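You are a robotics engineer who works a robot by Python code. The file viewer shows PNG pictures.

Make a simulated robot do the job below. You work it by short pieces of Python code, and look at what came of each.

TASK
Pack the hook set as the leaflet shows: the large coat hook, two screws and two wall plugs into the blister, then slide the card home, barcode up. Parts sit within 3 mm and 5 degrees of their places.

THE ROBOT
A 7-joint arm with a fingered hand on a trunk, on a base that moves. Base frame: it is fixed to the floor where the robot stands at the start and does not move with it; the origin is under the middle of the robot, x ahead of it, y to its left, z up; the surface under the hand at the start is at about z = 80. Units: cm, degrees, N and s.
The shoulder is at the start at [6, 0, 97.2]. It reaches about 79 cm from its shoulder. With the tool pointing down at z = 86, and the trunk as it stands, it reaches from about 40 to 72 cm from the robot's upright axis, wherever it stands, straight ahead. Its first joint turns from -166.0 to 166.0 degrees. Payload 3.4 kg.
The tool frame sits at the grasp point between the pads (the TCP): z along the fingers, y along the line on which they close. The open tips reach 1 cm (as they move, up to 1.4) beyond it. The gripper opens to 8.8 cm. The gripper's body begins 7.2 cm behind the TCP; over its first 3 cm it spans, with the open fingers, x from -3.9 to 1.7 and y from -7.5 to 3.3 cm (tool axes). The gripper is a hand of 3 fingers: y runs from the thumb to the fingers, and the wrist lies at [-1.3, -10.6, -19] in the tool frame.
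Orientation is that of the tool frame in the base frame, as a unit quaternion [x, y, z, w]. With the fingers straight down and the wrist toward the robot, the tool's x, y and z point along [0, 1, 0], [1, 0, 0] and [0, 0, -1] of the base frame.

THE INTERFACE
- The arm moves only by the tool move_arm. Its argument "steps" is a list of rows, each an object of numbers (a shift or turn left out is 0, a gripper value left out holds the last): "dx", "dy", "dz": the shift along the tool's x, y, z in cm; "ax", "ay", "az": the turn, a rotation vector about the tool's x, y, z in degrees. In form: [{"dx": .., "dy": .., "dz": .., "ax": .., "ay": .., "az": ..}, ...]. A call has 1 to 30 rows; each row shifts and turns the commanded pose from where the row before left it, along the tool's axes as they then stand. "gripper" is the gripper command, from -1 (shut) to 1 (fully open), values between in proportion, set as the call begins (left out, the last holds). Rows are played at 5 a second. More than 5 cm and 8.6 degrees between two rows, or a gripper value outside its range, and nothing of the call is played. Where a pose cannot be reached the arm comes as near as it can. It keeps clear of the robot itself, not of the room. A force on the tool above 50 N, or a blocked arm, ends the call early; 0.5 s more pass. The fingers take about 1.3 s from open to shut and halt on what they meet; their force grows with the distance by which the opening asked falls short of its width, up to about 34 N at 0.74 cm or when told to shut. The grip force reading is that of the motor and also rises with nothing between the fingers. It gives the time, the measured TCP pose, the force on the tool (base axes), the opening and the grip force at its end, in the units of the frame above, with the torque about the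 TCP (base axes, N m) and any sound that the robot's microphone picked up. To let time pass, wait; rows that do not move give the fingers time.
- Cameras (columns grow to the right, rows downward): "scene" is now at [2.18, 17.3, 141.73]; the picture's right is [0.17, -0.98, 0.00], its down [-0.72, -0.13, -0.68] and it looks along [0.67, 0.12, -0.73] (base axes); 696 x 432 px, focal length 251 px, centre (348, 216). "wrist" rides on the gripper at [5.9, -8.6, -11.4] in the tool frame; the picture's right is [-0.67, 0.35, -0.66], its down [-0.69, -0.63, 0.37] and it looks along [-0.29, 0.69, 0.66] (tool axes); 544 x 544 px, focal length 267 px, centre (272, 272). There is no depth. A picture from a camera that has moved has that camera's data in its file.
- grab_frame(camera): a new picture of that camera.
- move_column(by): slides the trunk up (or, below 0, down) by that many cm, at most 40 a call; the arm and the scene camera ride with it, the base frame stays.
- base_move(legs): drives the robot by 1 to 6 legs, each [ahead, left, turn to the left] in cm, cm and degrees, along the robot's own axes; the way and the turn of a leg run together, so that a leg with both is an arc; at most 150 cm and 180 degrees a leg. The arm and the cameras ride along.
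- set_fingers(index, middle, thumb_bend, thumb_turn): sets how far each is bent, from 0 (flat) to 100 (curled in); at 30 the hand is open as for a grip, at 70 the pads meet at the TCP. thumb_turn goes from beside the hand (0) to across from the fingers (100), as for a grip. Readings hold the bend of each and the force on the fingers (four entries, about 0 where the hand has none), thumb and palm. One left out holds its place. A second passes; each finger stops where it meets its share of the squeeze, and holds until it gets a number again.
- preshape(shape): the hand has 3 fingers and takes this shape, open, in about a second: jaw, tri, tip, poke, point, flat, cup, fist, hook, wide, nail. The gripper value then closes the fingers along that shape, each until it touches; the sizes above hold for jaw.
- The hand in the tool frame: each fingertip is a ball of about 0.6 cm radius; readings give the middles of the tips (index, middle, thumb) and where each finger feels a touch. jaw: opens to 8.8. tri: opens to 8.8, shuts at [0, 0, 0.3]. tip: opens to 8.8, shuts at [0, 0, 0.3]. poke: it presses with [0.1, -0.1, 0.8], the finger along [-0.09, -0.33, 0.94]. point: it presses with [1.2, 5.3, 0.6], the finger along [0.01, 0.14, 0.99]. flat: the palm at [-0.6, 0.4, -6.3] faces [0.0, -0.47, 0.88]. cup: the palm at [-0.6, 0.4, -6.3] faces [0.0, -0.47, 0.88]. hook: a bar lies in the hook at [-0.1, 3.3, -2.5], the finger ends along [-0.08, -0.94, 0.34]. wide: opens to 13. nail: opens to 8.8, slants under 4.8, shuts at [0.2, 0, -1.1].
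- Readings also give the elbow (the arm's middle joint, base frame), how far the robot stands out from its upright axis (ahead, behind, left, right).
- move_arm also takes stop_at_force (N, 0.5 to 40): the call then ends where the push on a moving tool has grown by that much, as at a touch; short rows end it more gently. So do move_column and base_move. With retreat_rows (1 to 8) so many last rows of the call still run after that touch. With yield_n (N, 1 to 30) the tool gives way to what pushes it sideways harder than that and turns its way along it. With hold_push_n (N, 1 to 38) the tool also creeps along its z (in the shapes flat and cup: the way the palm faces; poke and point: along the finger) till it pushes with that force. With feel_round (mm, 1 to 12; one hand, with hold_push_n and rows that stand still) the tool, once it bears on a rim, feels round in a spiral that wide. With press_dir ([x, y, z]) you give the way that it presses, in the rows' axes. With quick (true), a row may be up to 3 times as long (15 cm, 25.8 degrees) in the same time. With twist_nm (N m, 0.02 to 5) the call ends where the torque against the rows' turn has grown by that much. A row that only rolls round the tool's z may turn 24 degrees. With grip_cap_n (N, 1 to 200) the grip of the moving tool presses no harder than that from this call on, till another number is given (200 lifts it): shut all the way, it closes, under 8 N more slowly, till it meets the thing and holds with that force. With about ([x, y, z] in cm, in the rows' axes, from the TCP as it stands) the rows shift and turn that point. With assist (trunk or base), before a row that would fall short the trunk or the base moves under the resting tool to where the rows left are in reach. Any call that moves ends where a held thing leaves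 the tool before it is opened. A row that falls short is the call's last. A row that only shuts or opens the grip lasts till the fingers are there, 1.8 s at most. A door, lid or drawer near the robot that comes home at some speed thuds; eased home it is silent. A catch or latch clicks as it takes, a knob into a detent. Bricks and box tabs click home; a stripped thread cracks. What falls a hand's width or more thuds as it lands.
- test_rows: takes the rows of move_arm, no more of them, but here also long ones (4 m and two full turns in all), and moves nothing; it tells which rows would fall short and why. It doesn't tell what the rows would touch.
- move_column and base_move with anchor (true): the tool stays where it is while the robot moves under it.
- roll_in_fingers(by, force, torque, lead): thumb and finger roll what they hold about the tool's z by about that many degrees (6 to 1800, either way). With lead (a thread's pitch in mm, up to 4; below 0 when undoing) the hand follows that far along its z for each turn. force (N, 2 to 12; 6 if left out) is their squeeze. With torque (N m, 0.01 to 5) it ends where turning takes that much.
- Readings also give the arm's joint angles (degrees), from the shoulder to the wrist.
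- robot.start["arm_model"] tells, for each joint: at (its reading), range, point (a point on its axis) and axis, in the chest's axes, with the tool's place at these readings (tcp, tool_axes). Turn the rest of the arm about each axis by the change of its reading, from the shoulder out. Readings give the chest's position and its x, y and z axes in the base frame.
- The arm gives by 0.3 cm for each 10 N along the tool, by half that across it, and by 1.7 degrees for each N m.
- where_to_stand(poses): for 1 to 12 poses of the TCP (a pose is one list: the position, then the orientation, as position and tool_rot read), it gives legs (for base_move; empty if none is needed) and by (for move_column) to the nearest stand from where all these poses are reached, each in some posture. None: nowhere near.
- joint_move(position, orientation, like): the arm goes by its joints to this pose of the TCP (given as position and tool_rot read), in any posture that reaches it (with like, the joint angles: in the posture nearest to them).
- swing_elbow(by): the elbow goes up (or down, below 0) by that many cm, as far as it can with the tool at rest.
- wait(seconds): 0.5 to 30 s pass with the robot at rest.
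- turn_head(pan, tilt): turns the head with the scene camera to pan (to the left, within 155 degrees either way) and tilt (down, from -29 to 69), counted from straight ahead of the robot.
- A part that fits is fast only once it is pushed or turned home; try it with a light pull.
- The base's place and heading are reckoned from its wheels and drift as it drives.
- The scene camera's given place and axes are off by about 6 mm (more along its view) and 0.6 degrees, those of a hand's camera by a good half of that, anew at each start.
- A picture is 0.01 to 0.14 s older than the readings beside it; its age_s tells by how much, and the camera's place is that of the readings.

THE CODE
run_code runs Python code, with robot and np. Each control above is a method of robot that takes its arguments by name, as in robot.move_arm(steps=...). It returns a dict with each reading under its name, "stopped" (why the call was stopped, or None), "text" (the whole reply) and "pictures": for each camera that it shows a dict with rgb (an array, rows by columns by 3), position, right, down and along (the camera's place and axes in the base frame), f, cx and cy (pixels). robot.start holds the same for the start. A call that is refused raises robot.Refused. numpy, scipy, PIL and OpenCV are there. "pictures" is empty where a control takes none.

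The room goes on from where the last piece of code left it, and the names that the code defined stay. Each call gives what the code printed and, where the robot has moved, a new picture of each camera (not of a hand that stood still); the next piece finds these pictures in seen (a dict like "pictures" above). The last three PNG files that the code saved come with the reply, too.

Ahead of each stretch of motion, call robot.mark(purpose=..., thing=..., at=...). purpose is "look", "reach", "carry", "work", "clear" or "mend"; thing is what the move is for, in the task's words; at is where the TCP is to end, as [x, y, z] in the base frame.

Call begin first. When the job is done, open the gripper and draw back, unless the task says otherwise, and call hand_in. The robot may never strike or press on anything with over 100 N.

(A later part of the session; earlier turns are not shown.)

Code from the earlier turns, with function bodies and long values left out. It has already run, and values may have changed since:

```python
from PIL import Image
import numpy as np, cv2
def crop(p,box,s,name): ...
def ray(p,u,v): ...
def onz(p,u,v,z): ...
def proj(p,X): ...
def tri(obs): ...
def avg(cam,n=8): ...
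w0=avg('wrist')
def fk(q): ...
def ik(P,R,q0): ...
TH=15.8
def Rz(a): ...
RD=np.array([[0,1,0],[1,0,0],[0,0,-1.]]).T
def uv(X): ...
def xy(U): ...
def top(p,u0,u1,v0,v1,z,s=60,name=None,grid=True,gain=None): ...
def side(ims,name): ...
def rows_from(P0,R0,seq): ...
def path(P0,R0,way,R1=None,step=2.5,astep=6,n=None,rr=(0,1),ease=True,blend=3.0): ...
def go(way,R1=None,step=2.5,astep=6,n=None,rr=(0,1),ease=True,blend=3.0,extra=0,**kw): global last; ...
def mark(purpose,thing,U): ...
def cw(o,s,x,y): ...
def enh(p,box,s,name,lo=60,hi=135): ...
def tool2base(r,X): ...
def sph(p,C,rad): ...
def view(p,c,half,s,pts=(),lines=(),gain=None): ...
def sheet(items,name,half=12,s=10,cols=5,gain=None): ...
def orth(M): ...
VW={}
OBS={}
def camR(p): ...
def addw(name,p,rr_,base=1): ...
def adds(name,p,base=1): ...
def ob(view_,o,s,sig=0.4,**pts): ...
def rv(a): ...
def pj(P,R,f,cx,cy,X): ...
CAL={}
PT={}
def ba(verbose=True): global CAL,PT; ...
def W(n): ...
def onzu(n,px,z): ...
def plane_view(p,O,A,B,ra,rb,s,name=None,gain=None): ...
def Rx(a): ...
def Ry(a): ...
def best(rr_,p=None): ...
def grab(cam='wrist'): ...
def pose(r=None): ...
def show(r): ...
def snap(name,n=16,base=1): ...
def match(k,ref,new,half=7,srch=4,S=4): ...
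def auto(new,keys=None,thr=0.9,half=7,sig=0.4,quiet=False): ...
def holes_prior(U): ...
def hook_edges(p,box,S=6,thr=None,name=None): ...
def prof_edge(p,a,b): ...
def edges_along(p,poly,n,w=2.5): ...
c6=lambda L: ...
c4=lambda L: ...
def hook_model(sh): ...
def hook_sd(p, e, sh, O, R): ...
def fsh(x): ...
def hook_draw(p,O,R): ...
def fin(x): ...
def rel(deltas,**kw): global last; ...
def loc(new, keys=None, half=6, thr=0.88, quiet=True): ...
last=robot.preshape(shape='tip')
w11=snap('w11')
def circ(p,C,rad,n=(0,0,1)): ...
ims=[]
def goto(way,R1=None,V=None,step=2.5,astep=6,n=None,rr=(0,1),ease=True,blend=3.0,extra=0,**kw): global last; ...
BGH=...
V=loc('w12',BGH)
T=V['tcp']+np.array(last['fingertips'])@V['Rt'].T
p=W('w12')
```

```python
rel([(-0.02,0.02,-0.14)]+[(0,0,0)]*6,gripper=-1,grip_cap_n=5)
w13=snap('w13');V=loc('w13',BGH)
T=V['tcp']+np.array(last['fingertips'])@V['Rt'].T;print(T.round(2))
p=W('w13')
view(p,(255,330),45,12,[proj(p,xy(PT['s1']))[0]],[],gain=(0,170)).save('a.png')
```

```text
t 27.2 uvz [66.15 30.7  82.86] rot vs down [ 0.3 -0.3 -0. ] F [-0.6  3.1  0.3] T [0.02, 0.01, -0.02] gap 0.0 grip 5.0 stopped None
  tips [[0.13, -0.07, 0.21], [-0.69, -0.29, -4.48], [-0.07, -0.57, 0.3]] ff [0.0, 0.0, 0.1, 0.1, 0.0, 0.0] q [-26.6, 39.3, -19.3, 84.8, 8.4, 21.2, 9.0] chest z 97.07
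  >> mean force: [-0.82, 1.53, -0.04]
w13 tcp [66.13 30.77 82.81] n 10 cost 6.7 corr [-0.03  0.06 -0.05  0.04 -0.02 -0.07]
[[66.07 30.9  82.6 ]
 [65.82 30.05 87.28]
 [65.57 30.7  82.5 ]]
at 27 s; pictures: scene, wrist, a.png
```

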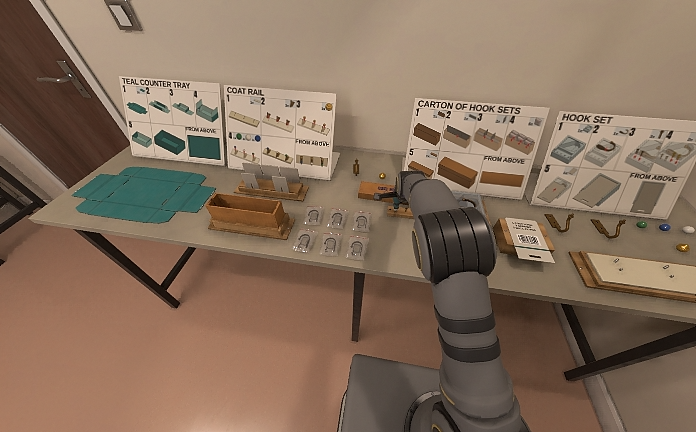

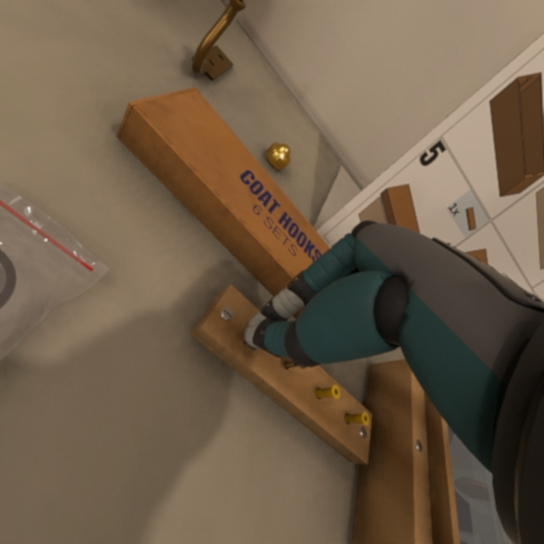

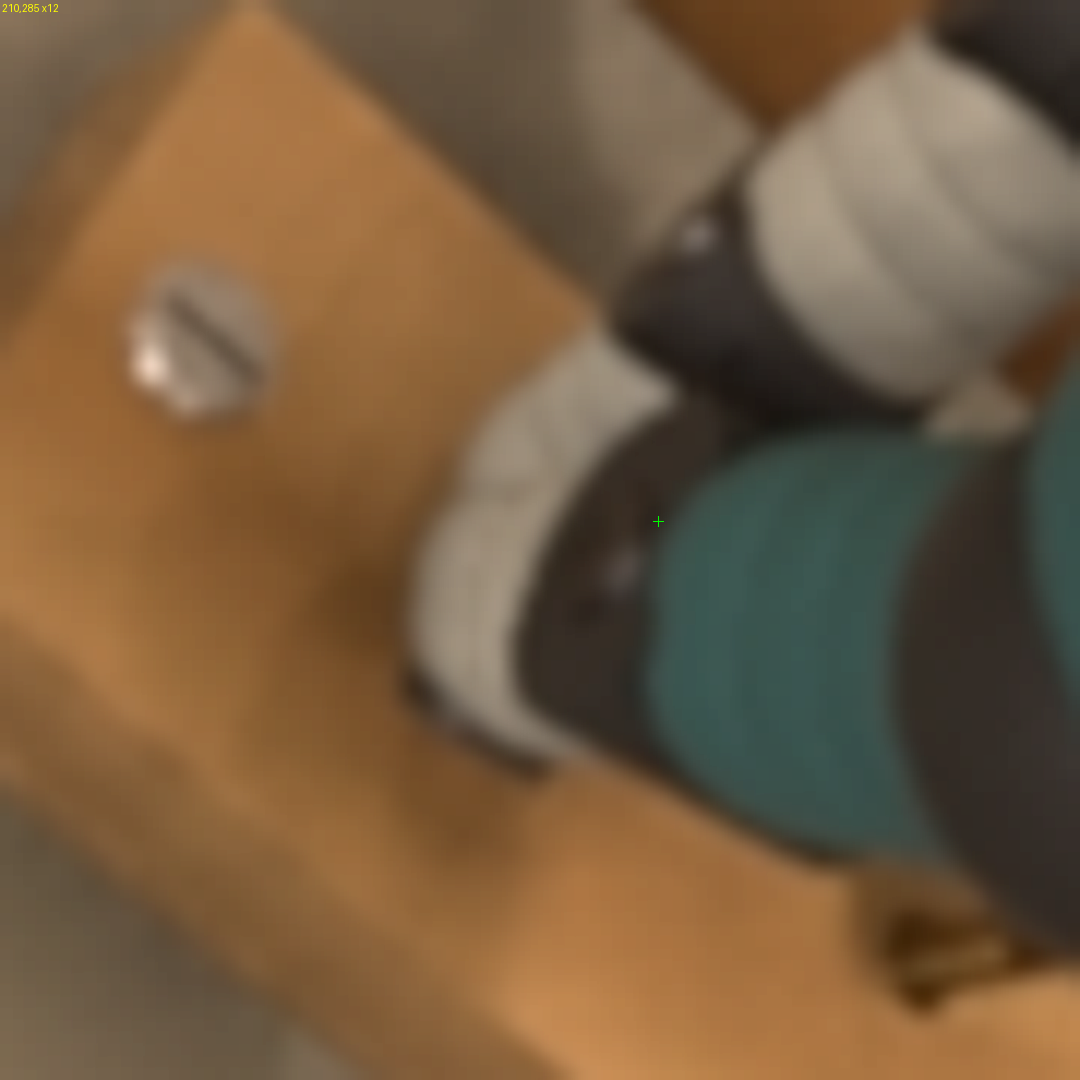

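```python
print(last['text'])
s13=avg('scene',16)
crop(s13,(370,175,450,235),14,'a.png')
Image.fromarray(w13['rgb']).resize((1088,1088),Image.BICUBIC).save('b.png')
last=robot.wait(seconds=0.5);show(last)
```

```text
clock: 27.2
position: [55.3, 47.59, 82.87]
tool_rot: [0.603, 0.798, 0.004, -0.001]
wrist_force: [-1.4, 2.8, 0.3]
mean force: [-0.82, 1.53, -0.04]
torque: [0.02, 0.01, -0.02]
finger_gap: 0.0
grasp_force: 5.0
shape: tip
bend: [71.0, 98.0, 70.0, 100.0]
finger forces: [0.0, 0.0, 0.1, 0.1, 0.0, 0.0]
fingertips: [[0.13, -0.07, 0.21], [-0.69, -0.29, -4.48], [-0.07, -0.57, 0.3]]
joint angles: [-26.6, 39.3, -19.3, 84.8, 8.4, 21.2, 9.0]
elbow: [19.37, 32.97, 115.1]
joints allow a turn about the tool's z of: [70.0, -80.0]
trunk travel left (down, up): [-44.5, 14.5]
robot x, y, heading: [-1.22, 18.76, 16.0]
stands out: [65.8, 27.8, 27.8, 27.9]
chest position: [-1.37, 19.27, 97.07]
chest axes: [[0.9613, 0.2755, 0.0001], [-0.2755, 0.9613, -0.0012], [-0.0004, 0.0011, 1.0]]
head pan, tilt: [10.0, 47.1]
t 27.7 uvz [66.15 30.76 82.86] rot vs down [ 0.4 -0.3 -0. ] F [-0.   3.6 -0.3] T [-0.01, 0.01, -0.05] gap 0.0 grip 4.9 stopped None
  tips [[0.19, 0.05, 0.2], [-0.67, -0.23, -4.82], [-0.05, -0.53, 0.29]] ff [0.0, 0.0, 0.0, 0.0, 0.0, 0.1] q [-26.7, 39.3, -19.3, 84.8, 8.4, 21.2, 9.0] chest z 97.07
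  >> mean force: [-1.56, 3.28, 0.1]
at 28 s; pictures: scene, wrist, a.png, b.png
```

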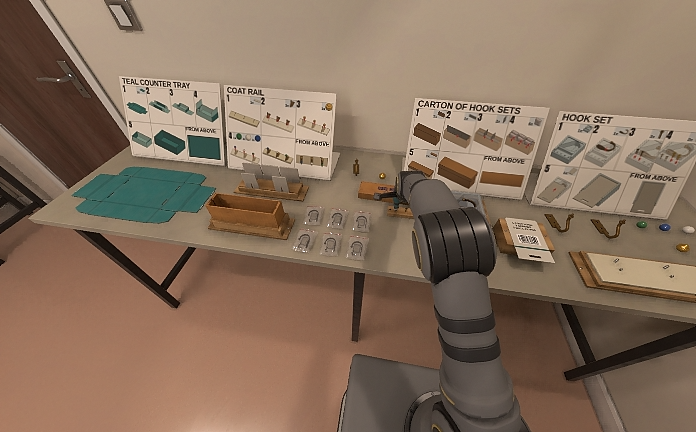

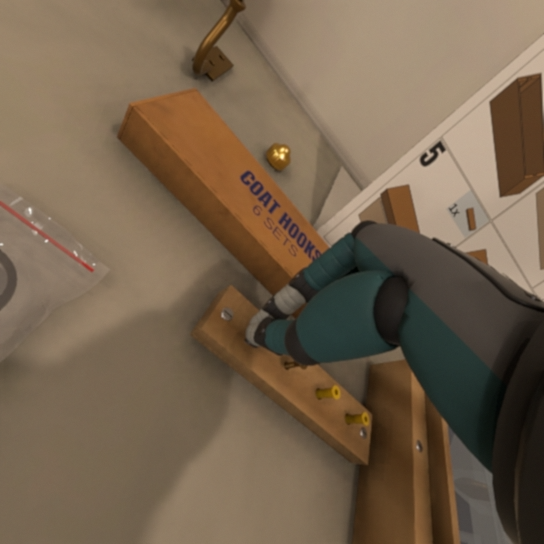

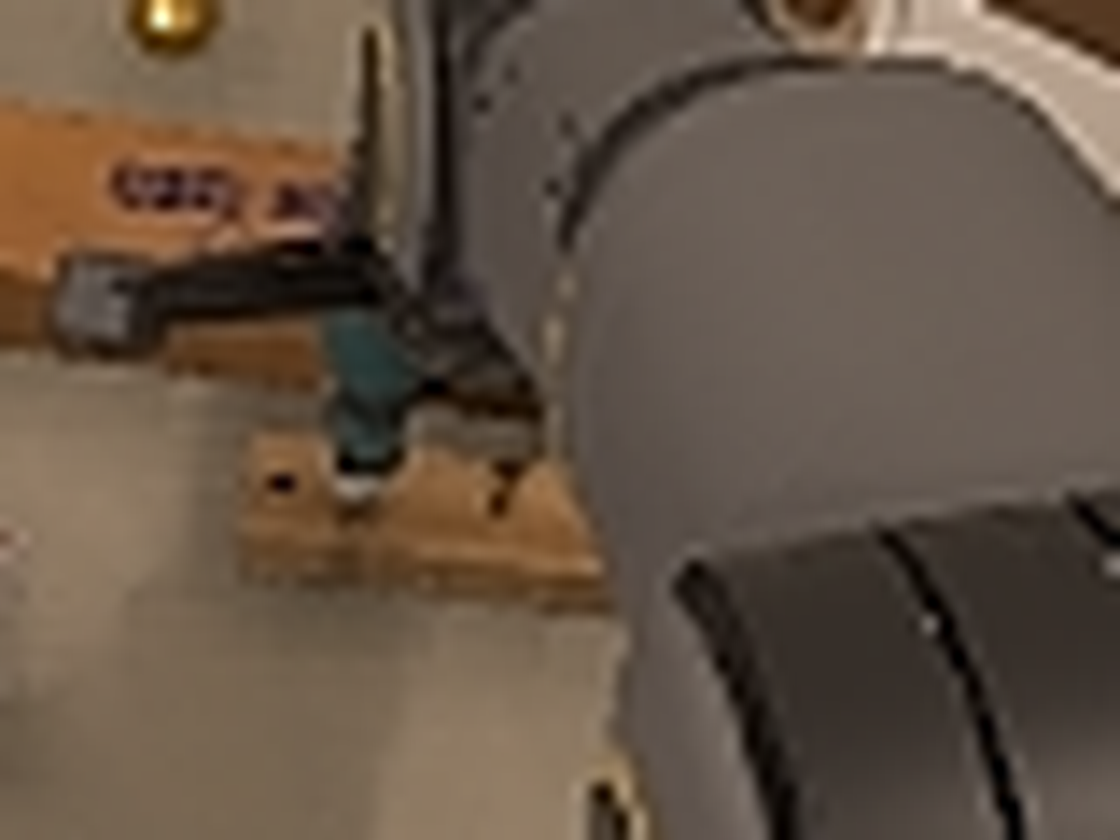

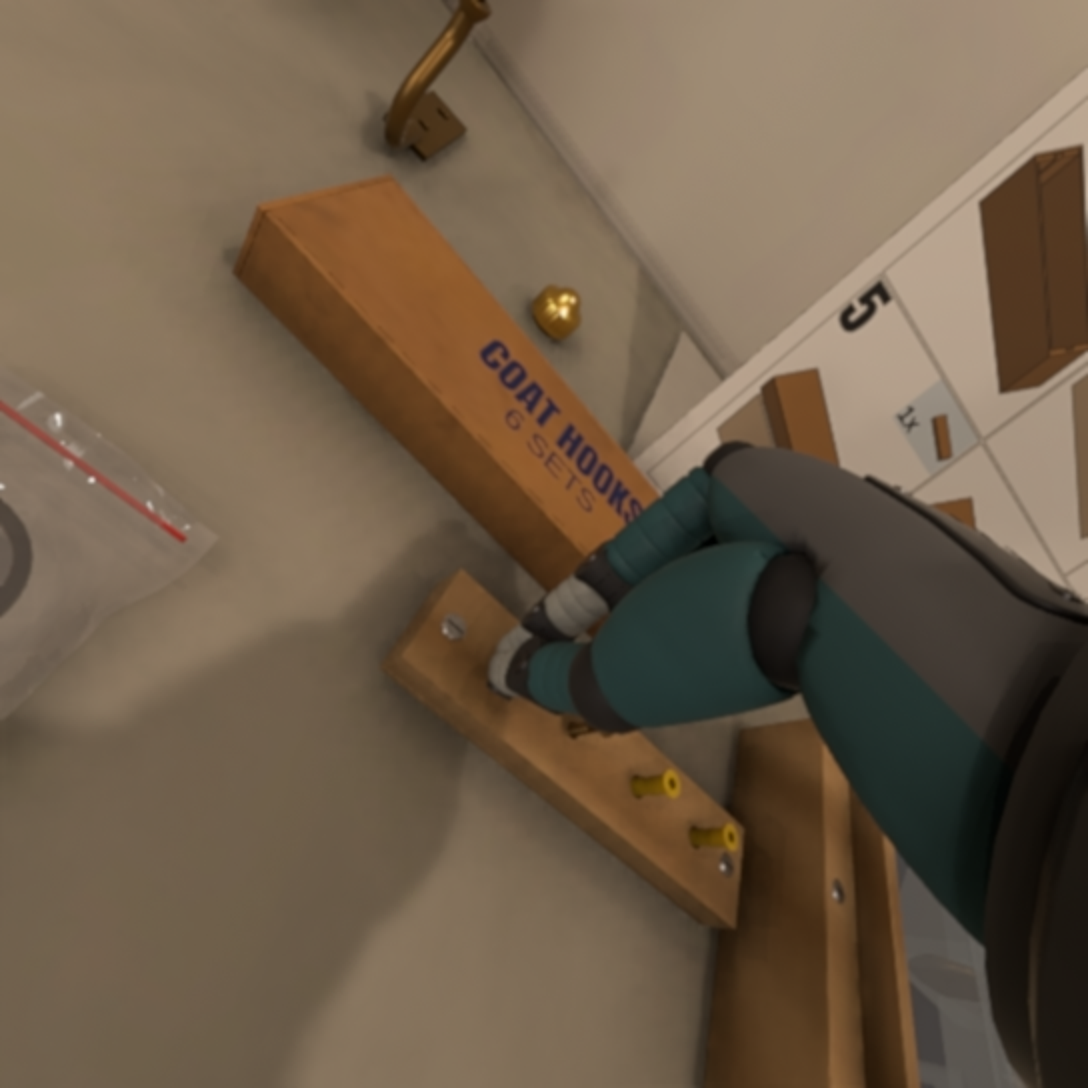

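```python
mark('mend','first screw',(66.13,30.6,82.85))
rel([(0,0,0)]*3,gripper=-0.62)
w14=snap('w14');V=loc('w14',BGH)
T=V['tcp']+np.array(last['fingertips'])@V['Rt'].T;print(T.round(2),last['bend'])
p=W('w14')
view(p,(255,330),45,12,[proj(p,xy(PT['s1']))[0],proj(p,xy(PT['s1b']))[0]],[sph(p,xy(T[0]),0.6),sph(p,xy(T[2]),0.6)],gain=(0,170)).save('a.png')
s14=avg('scene',16)
crop(s14,(370,175,450,235),14,'b.png')
```

```text
t 29.0 uvz [66.11 30.56 82.85] rot vs down [ 0.4 -0.3 -0.1] F [0.1 0.6 0.1] T [-0.02, 0.0, 0.02] gap 2.01 grip 0.0 stopped None
  tips [[-0.1, 1.44, 0.31], [-0.66, -0.28, -4.01], [-0.04, -1.51, 0.18]] ff [0.0, 0.0, 0.0, 0.0, 0.1, 0.1] q [-26.5, 39.2, -19.3, 84.8, 8.4, 21.2, 8.9] chest z 97.07
  >> mean force: [-0.46, 1.18, -0.09]
w14 tcp [66.15 30.62 82.84] n 10 cost 5.6 corr [ 0.02  0.07 -0.02  0.01 -0.01 -0.03]
[[67.6  30.52 82.53]
 [65.85 29.93 86.84]
 [64.65 30.58 82.65]] [62.0, 93.0, 62.0, 100.0]
at 29 s; pictures: scene, wrist, a.png, b.png
```

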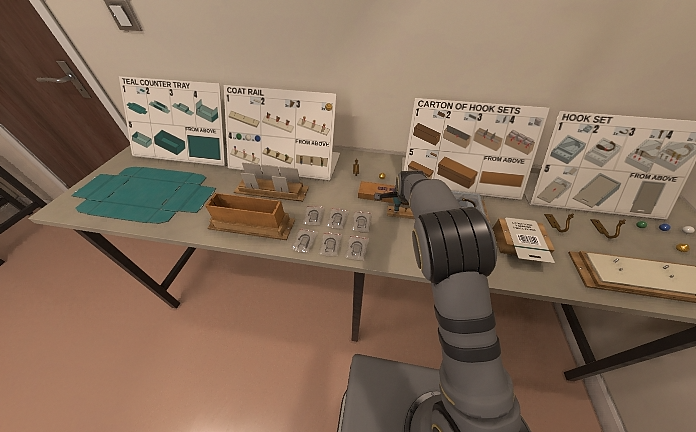

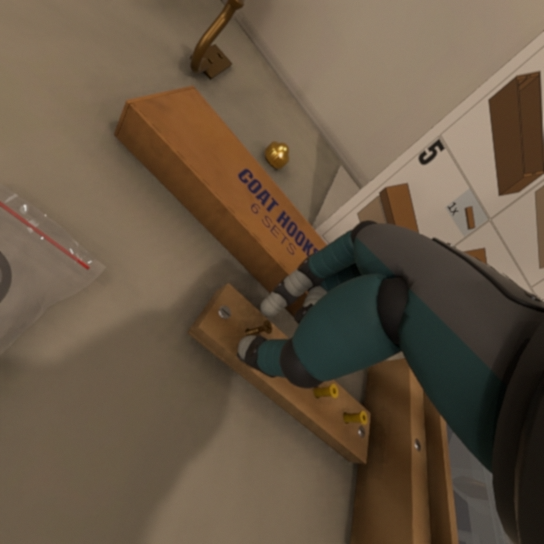

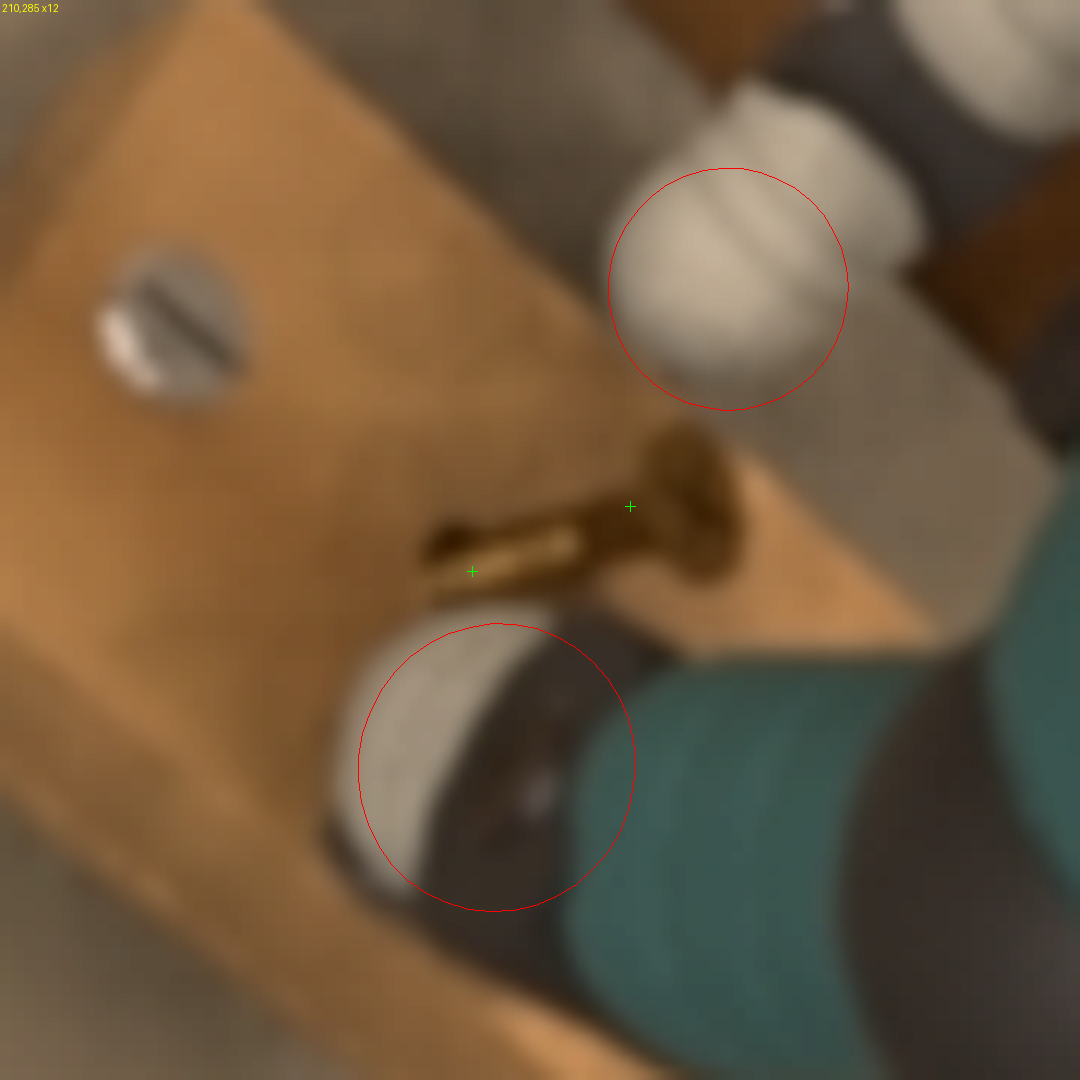

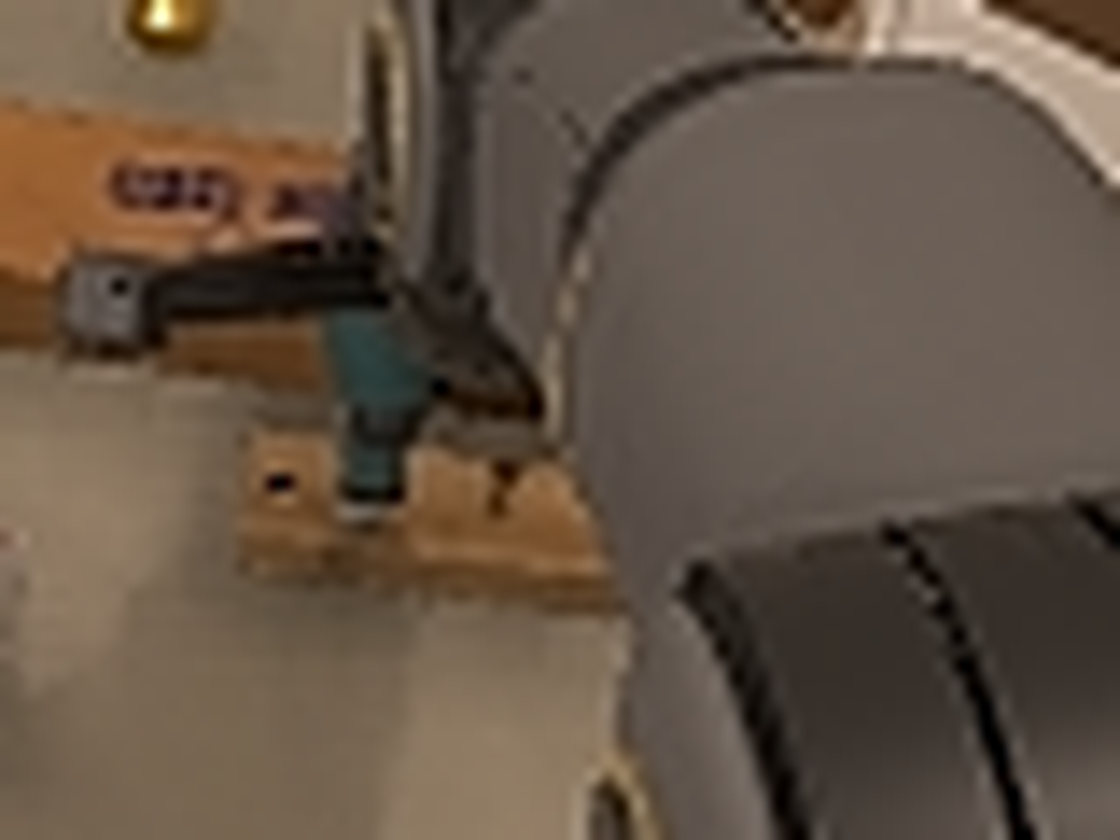

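```python
mark('mend','first screw',(66.1,30.6,82.95))
rel([(0,0,0.9),(0,0,0.9),(0,0,0.6)])
last=robot.preshape(shape='tri');show(last)
w15=snap('w15');V=loc('w15',BGH)
view(W('w15'),(240,335),45,12,[proj(W('w15'),xy(PT['s1']))[0],proj(W('w15'),xy(PT['s1b']))[0]],gain=(0,170)).save('a.png')
```

```text
t 30.1 uvz [66.15 30.79 85.11] rot vs down [ 0.4 -0.3 -0.1] F [-0.3  0.5 -0.4] T [-0.03, 0.04, 0.02] gap 1.97 grip 0.2 stopped None
  tips [[-0.1, 1.44, 0.31], [-0.66, -0.28, -4.01], [-0.04, -1.51, 0.18]] ff [0.0, 0.0, 0.0, 0.0, 0.1, 0.1] q [-27.2, 37.1, -20.0, 83.8, 7.8, 24.4, 9.3] chest z 97.07
t 31.0 uvz [66.15 30.78 85.1 ] rot vs down [ 0.4 -0.3 -0.1] F [0.  1.2 0.8] T [-0.02, 0.0, -0.03] gap 7.79 grip 0.2 stopped None
  tips [[0.61, 4.76, 0.24], [-0.74, 4.42, 0.28], [-0.05, -5.06, 0.14]] ff [0.1, 0.0, 0.1, 0.0, 0.0, 0.0] q [-27.2, 37.1, -20.0, 83.8, 7.8, 24.4, 9.3] chest z 97.07
w15 tcp [66.14 30.75 85.11] n 10 cost 7.0 corr [-0.01 -0.04  0.01 -0.01 -0.   -0.04]
at 31 s; pictures: scene, wrist, a.png
```

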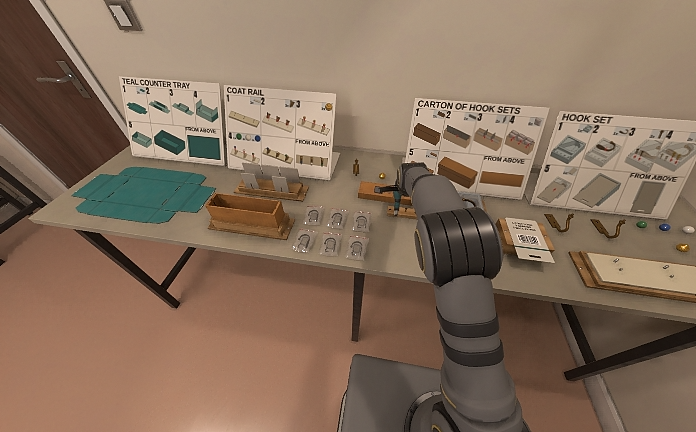

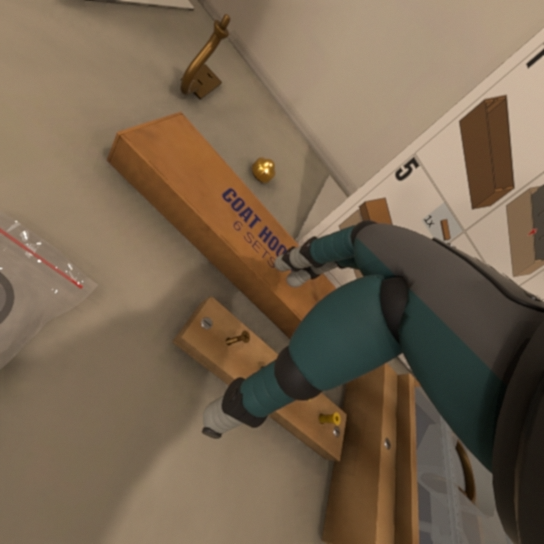

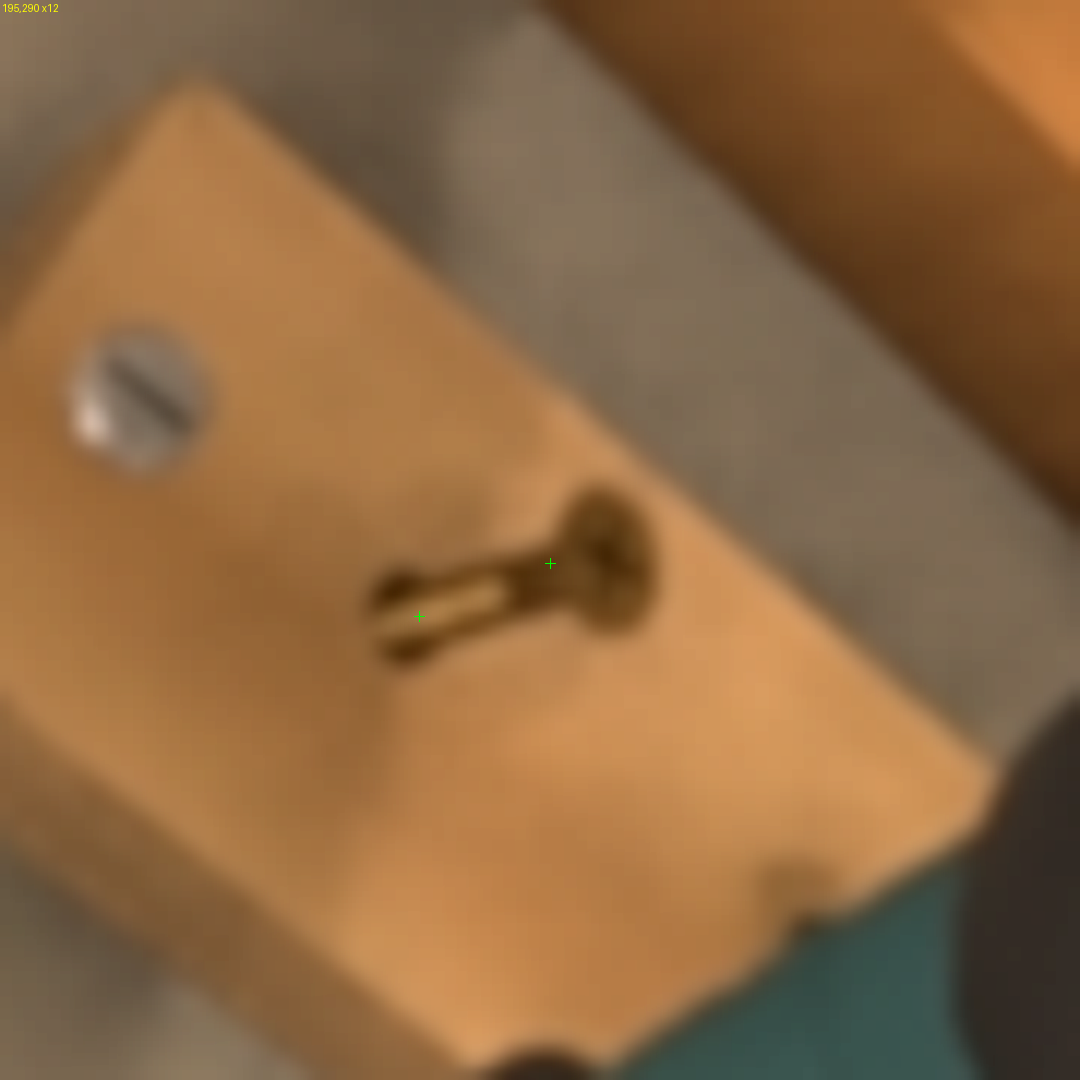

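```python
print(onzu('w15',cw((195,290),12,607,560),82.76),onzu('w14',cw((210,285),12,690,503),82.76))
rel([(0,0,0),(0,0,-0.2),(0,0,-0.4),(0,0,-0.6),(0,0,-0.6),(-0.02,0,-0.45),(0,0,0)],gripper=-0.55)
w16=snap('w16');V=loc('w16',BGH)
T=V['tcp']+np.array(last['fingertips'])@V['Rt'].T;print(T.round(2),last['bend'])
p=W('w16')
view(p,(260,325),45,12,[proj(p,xy(PT['s1']))[0],proj(p,xy(PT['s1b']))[0]],[sph(p,xy(t),0.6) for t in T],gain=(0,170)).save('a.png')
```

```text
[66.28351802 30.32684879 82.76      ] [66.29302821 30.32816714 82.76      ]
t 34.1 uvz [66.04 30.71 83.08] rot vs down [ 0.4 -0.3 -0.1] F [-0.3 -1.1  0. ] T [0.01, 0.01, -0.04] gap 2.18 grip 0.0 stopped None
  tips [[0.63, 1.57, 0.35], [-0.86, 1.59, 0.34], [-0.02, -1.56, 0.17]] ff [0.0, 0.1, 0.0, 0.0, 0.0, 0.1] q [-26.8, 39.0, -19.4, 84.7, 8.1, 21.6, 9.3] chest z 97.07
w16 tcp [66.12 30.77 83.11] n 10 cost 5.2 corr [ 0.07  0.08  0.03  0.02 -0.    0.  ]
[[67.7  31.4  82.77]
 [67.71 29.91 82.77]
 [64.57 30.75 82.93]] [61.0, 62.0, 60.0, 100.0]
at 34 s; pictures: scene, wrist, a.png
```

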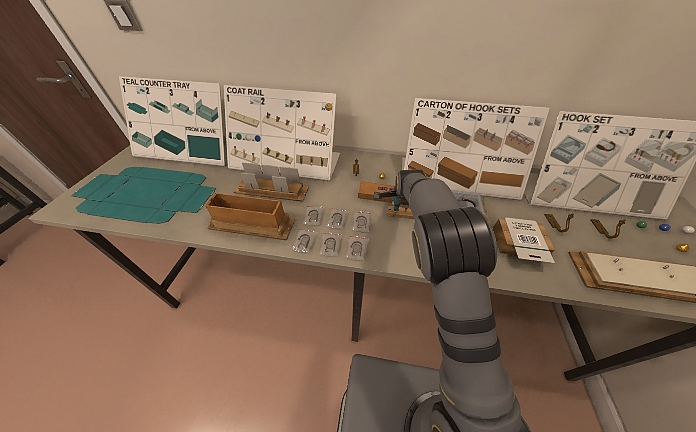

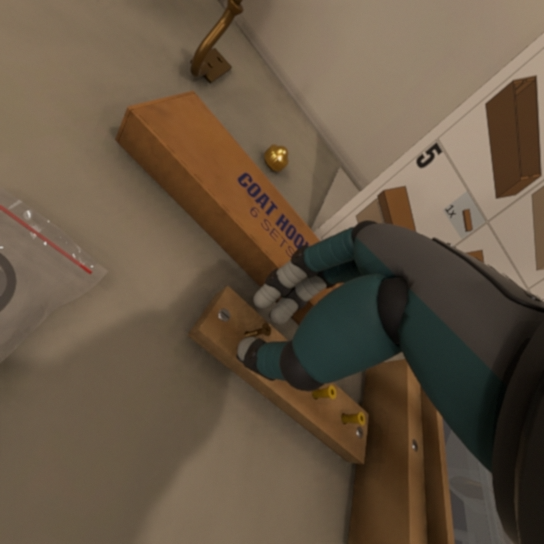

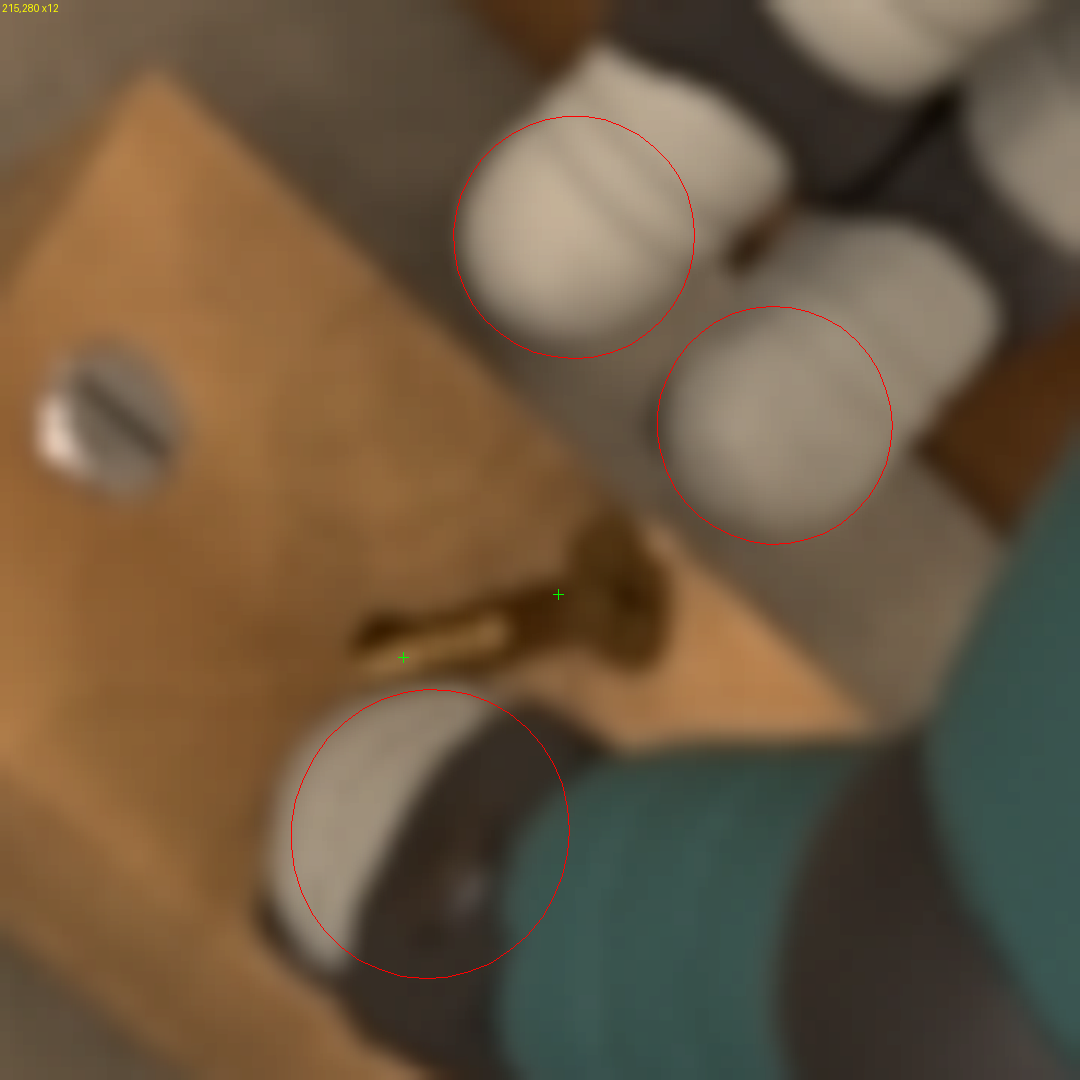

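```python
rel([(-0.15,-0.12,-0.22)])
w17=snap('w17',8);V=loc('w17',BGH)
```

```text
t 34.6 uvz [65.93 30.53 82.84] rot vs down [ 0.4 -0.3 -0.1] F [ 0.5  1.2 -0.8] T [-0.01, -0.01, -0.01] gap 2.18 grip 0.0 stopped None
  tips [[0.63, 1.57, 0.35], [-0.86, 1.59, 0.34], [-0.02, -1.56, 0.17]] ff [0.1, 0.0, 0.0, 0.0, 0.0, 0.0] q [-26.7, 38.8, -19.3, 85.5, 8.2, 20.9, 9.1] chest z 97.07
w17 tcp [65.96 30.61 82.81] n 10 cost 6.2 corr [ 0.    0.08 -0.03  0.04 -0.   -0.01]
at 35 s; pictures: scene, wrist
```

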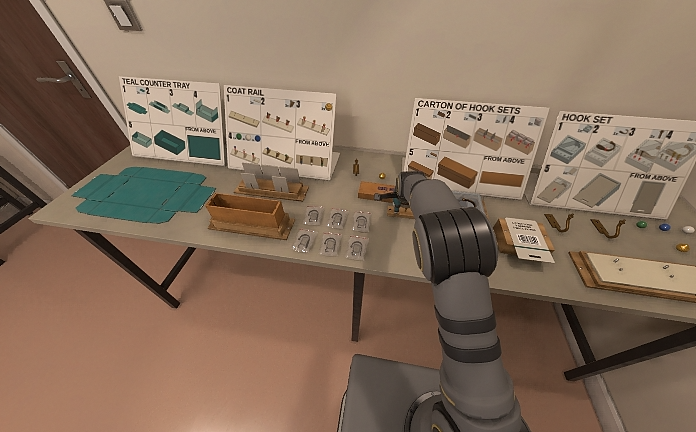

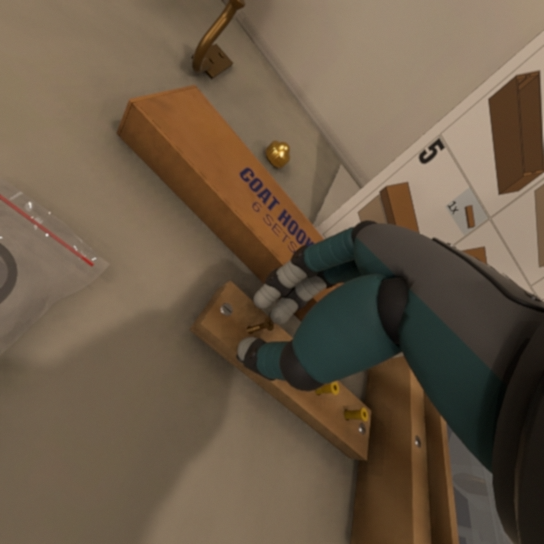

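```python
rel([(0,0,0.17)]+[(0,0,0)]*6,gripper=-1,grip_cap_n=4)
w18=snap('w18');V=loc('w18',BGH)
T=V['tcp']+np.array(last['fingertips'])@V['Rt'].T;print(T.round(2),last['bend'])
p=W('w18')
view(p,(260,325),45,12,[proj(p,xy(PT['s1']))[0],proj(p,xy(PT['s1b']))[0]],[],gain=(0,170)).save('a.png')
```

```text
t 36.5 uvz [65.94 30.51 82.87] rot vs down [ 0.4 -0.3 -0.1] F [-0.6  0.3  0. ] T [0.01, 0.0, -0.03] gap 0.08 grip 3.5 stopped None
  tips [[0.67, 0.32, 0.32], [-0.79, 0.23, 0.32], [0.08, -0.55, 0.17]] ff [0.4, 0.9, 0.0, 0.1, 1.0, 0.0] q [-26.6, 38.8, -19.2, 85.5, 8.2, 21.0, 9.0] chest z 97.07
  >> mean force: [-0.07, 0.04, -0.03]
  >> touch: [[0.34, 0.33, -0.12], [-0.32, 0.31, -0.04], [0.03, -0.07, 0.04]]
w18 tcp [65.97 30.59 82.86] n 10 cost 5.3 corr [ 0.01  0.09 -0.01  0.01 -0.01 -0.02]
[[66.29 31.26 82.55]
 [66.2  29.8  82.54]
 [65.42 30.67 82.69]] [71.0, 71.0, 68.0, 100.0]
at 37 s; pictures: scene, wrist, a.png
```

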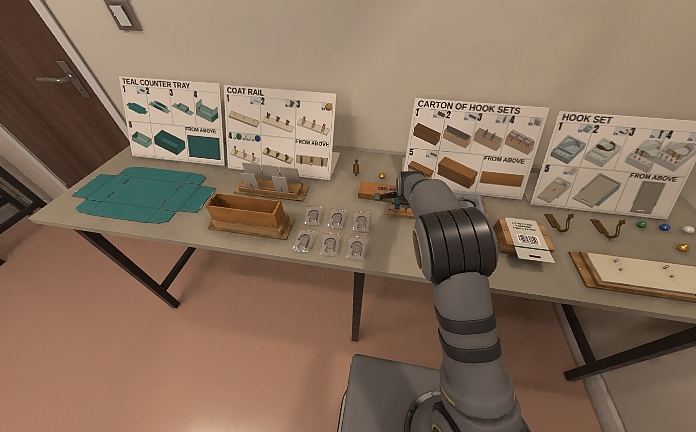

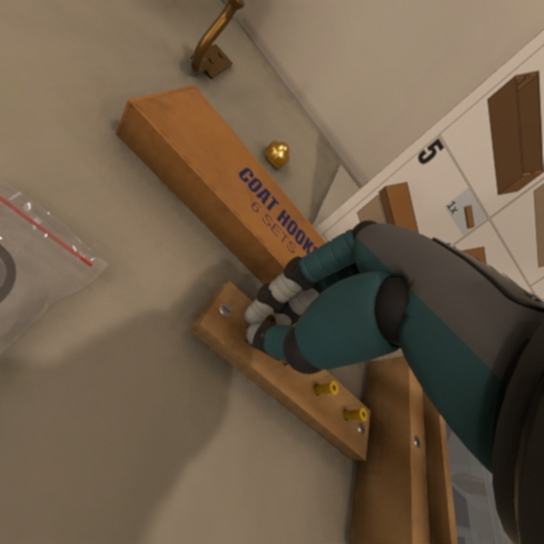

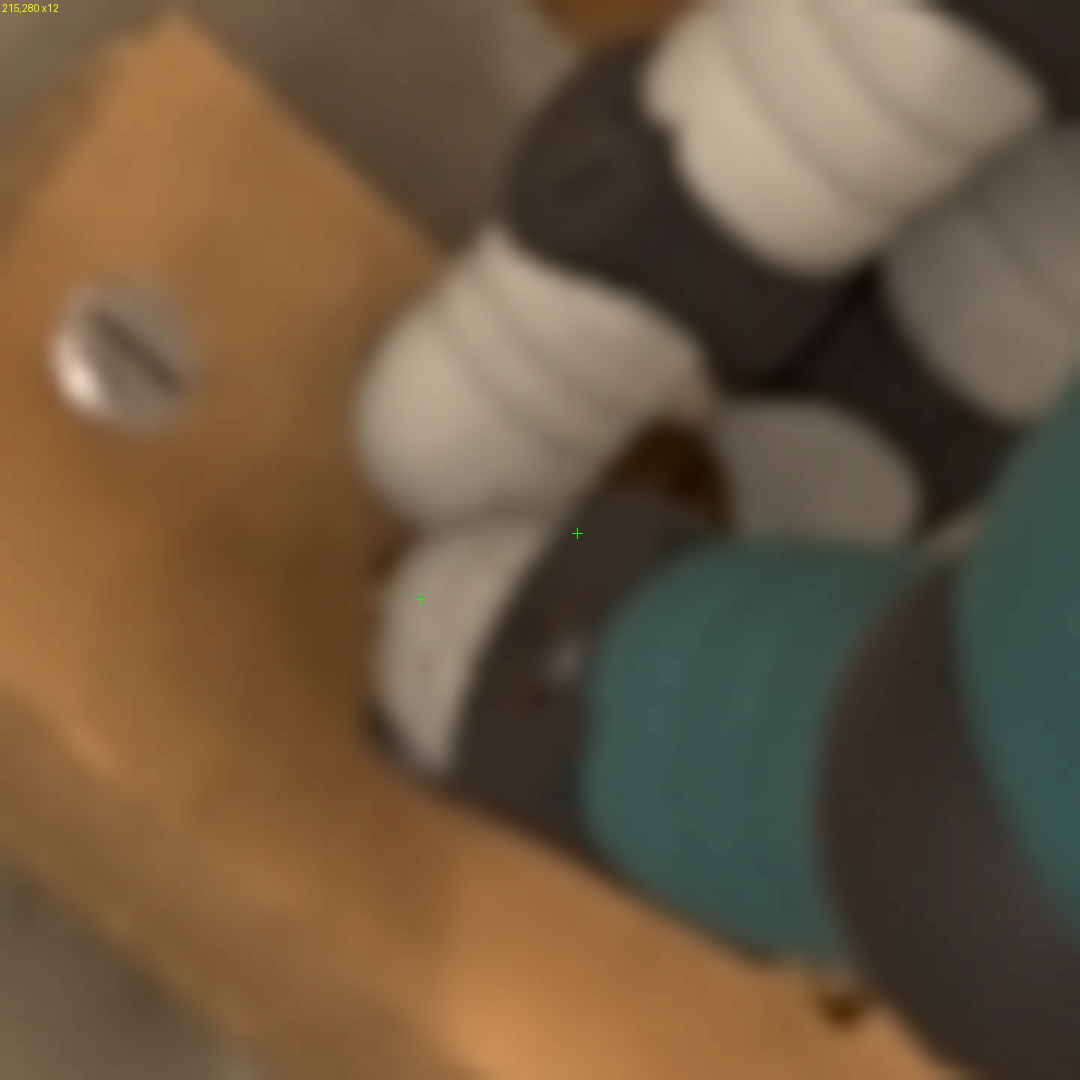

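```python
mark('carry','first screw',(66.0,30.6,85.2))
rel([(0,0,0),(0,0,0.2),(0,0,0.3),(0,0,0.4),(0,0,0.5),(0,0,0.5),(0,0,0.4)])
w19=snap('w19');V=loc('w19',BGH)
p=W('w19')
view(p,(250,325),45,12,[],[],gain=(0,170)).save('a.png')
s19=avg('scene',16)
crop(s19,(370,175,450,235),14,'b.png')
```

```text
t 38.5 uvz [65.87 30.55 85.18] rot vs down [ 0.4 -0.3 -0.1] F [-0.4 -0.3  0.5] T [0.03, -0.01, -0.02] gap 0.16 grip 3.7 stopped None
  tips [[0.67, 0.32, 0.32], [-0.73, 0.38, 0.22], [-0.03, -0.56, 0.05]] ff [0.4, 0.5, 0.0, 0.1, 0.5, 0.0] q [-27.2, 36.5, -20.0, 84.7, 7.5, 24.1, 9.3] chest z 97.07
  >> touch: [[0.17, 0.4, -0.07], [-0.31, 0.25, -0.13], [-0.1, 0.11, -0.01]]
w19 tcp [65.89 30.64 85.16] n 10 cost 7.7 corr [-0.01  0.09 -0.02 -0.    0.01 -0.06]
at 38 s; pictures: scene, wrist, a.png, b.png
```

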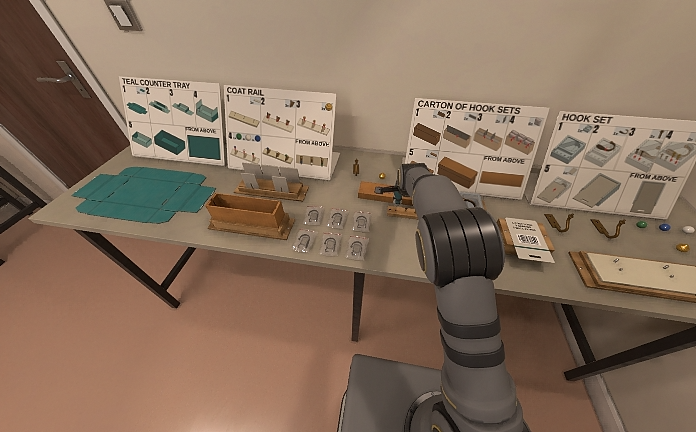

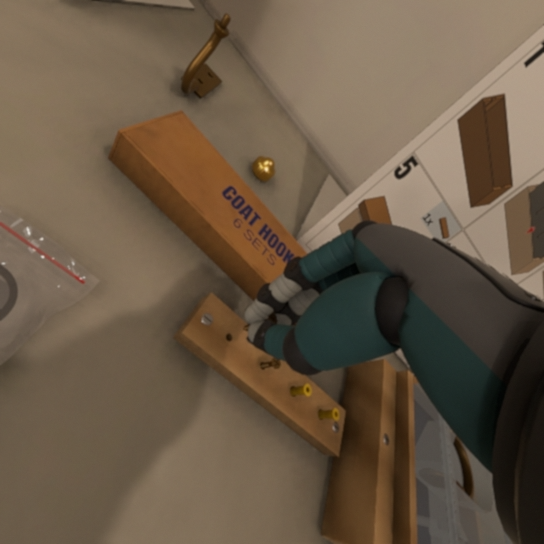

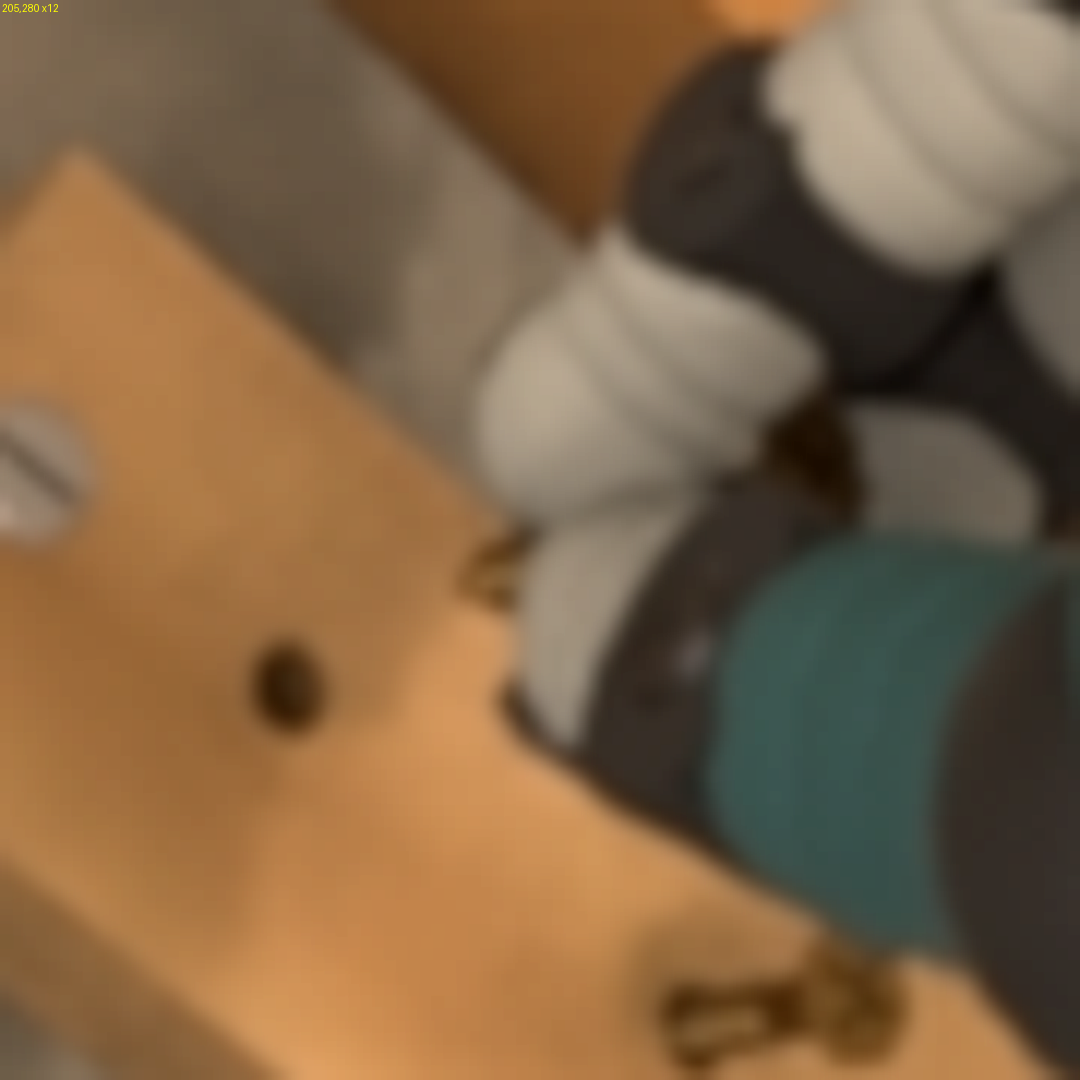

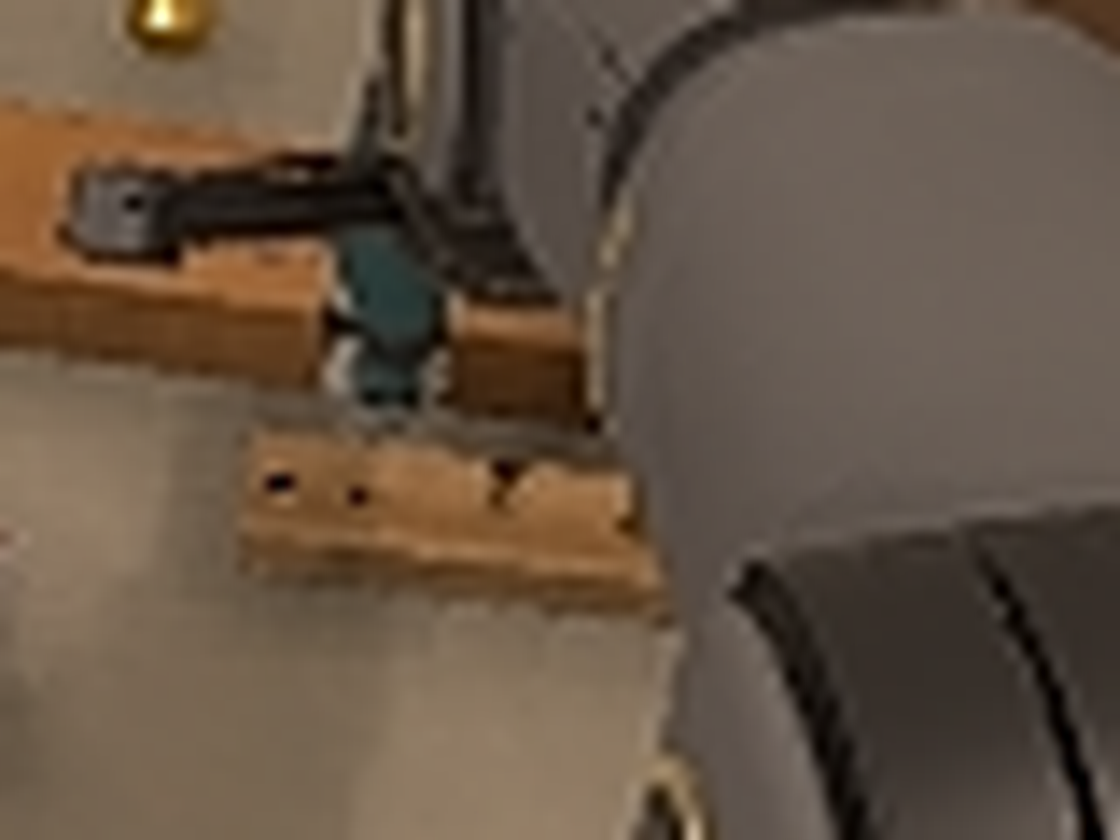

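```python
def tool_ray(px,z):
    d=CAL['C']@np.array([(px[0]-272)/267.3,(px[1]-272)/267.3,1]);return CAL['M']+d*(z-CAL['M'][2])/d[2]
def tool_px(X): return pj(CAL['M'],CAL['C'],267.3,272,272,np.array(X,float))
w19=snap('w19',32);V=loc('w19',BGH)
for z in (1.4,1.6,1.8,2.0,2.2): print('tip',tool_ray((243.5,328.5),z).round(2))
for z in (-0.5,-0.3,-0.1): print('head',tool_ray((271.4,319.3),z).round(2))
t=np.linspace(0,2*np.pi,40)
def tcirc(C,r_): return tool_px(np.array(C)+r_*np.c_[np.cos(t),np.sin(t),0*t])
im=view(W('w19'),(259,324),24,24,[],[tcirc(tool_ray((271.4,319.3),-0.3),0.38)],gain=(0,150));im.save('a.png')
print('hole',onzu('w19',cw((205,280),12,288,688),81.46).round(2))
# leaflet icon of the screw
side([view(w0,(368,177),14,20),view(w0,(390,206),14,20)],'b.png')
```

```text
w19 tcp [65.89 30.64 85.16] n 10 cost 7.8 corr [-0.01  0.09 -0.02 -0.    0.01 -0.05]
tip [ 0.37 -0.13  1.4 ]
tip [ 0.28 -0.    1.6 ]
tip [0.19 0.12 1.8 ]
tip [0.1  0.25 2.  ]
tip [0.01 0.38 2.2 ]
head [ 0.01  0.27 -0.5 ]
head [-0.1   0.43 -0.3 ]
head [-0.21  0.59 -0.1 ]
hole [66.03 30.62 81.46]
at 38 s; pictures: a.png, b.png
```

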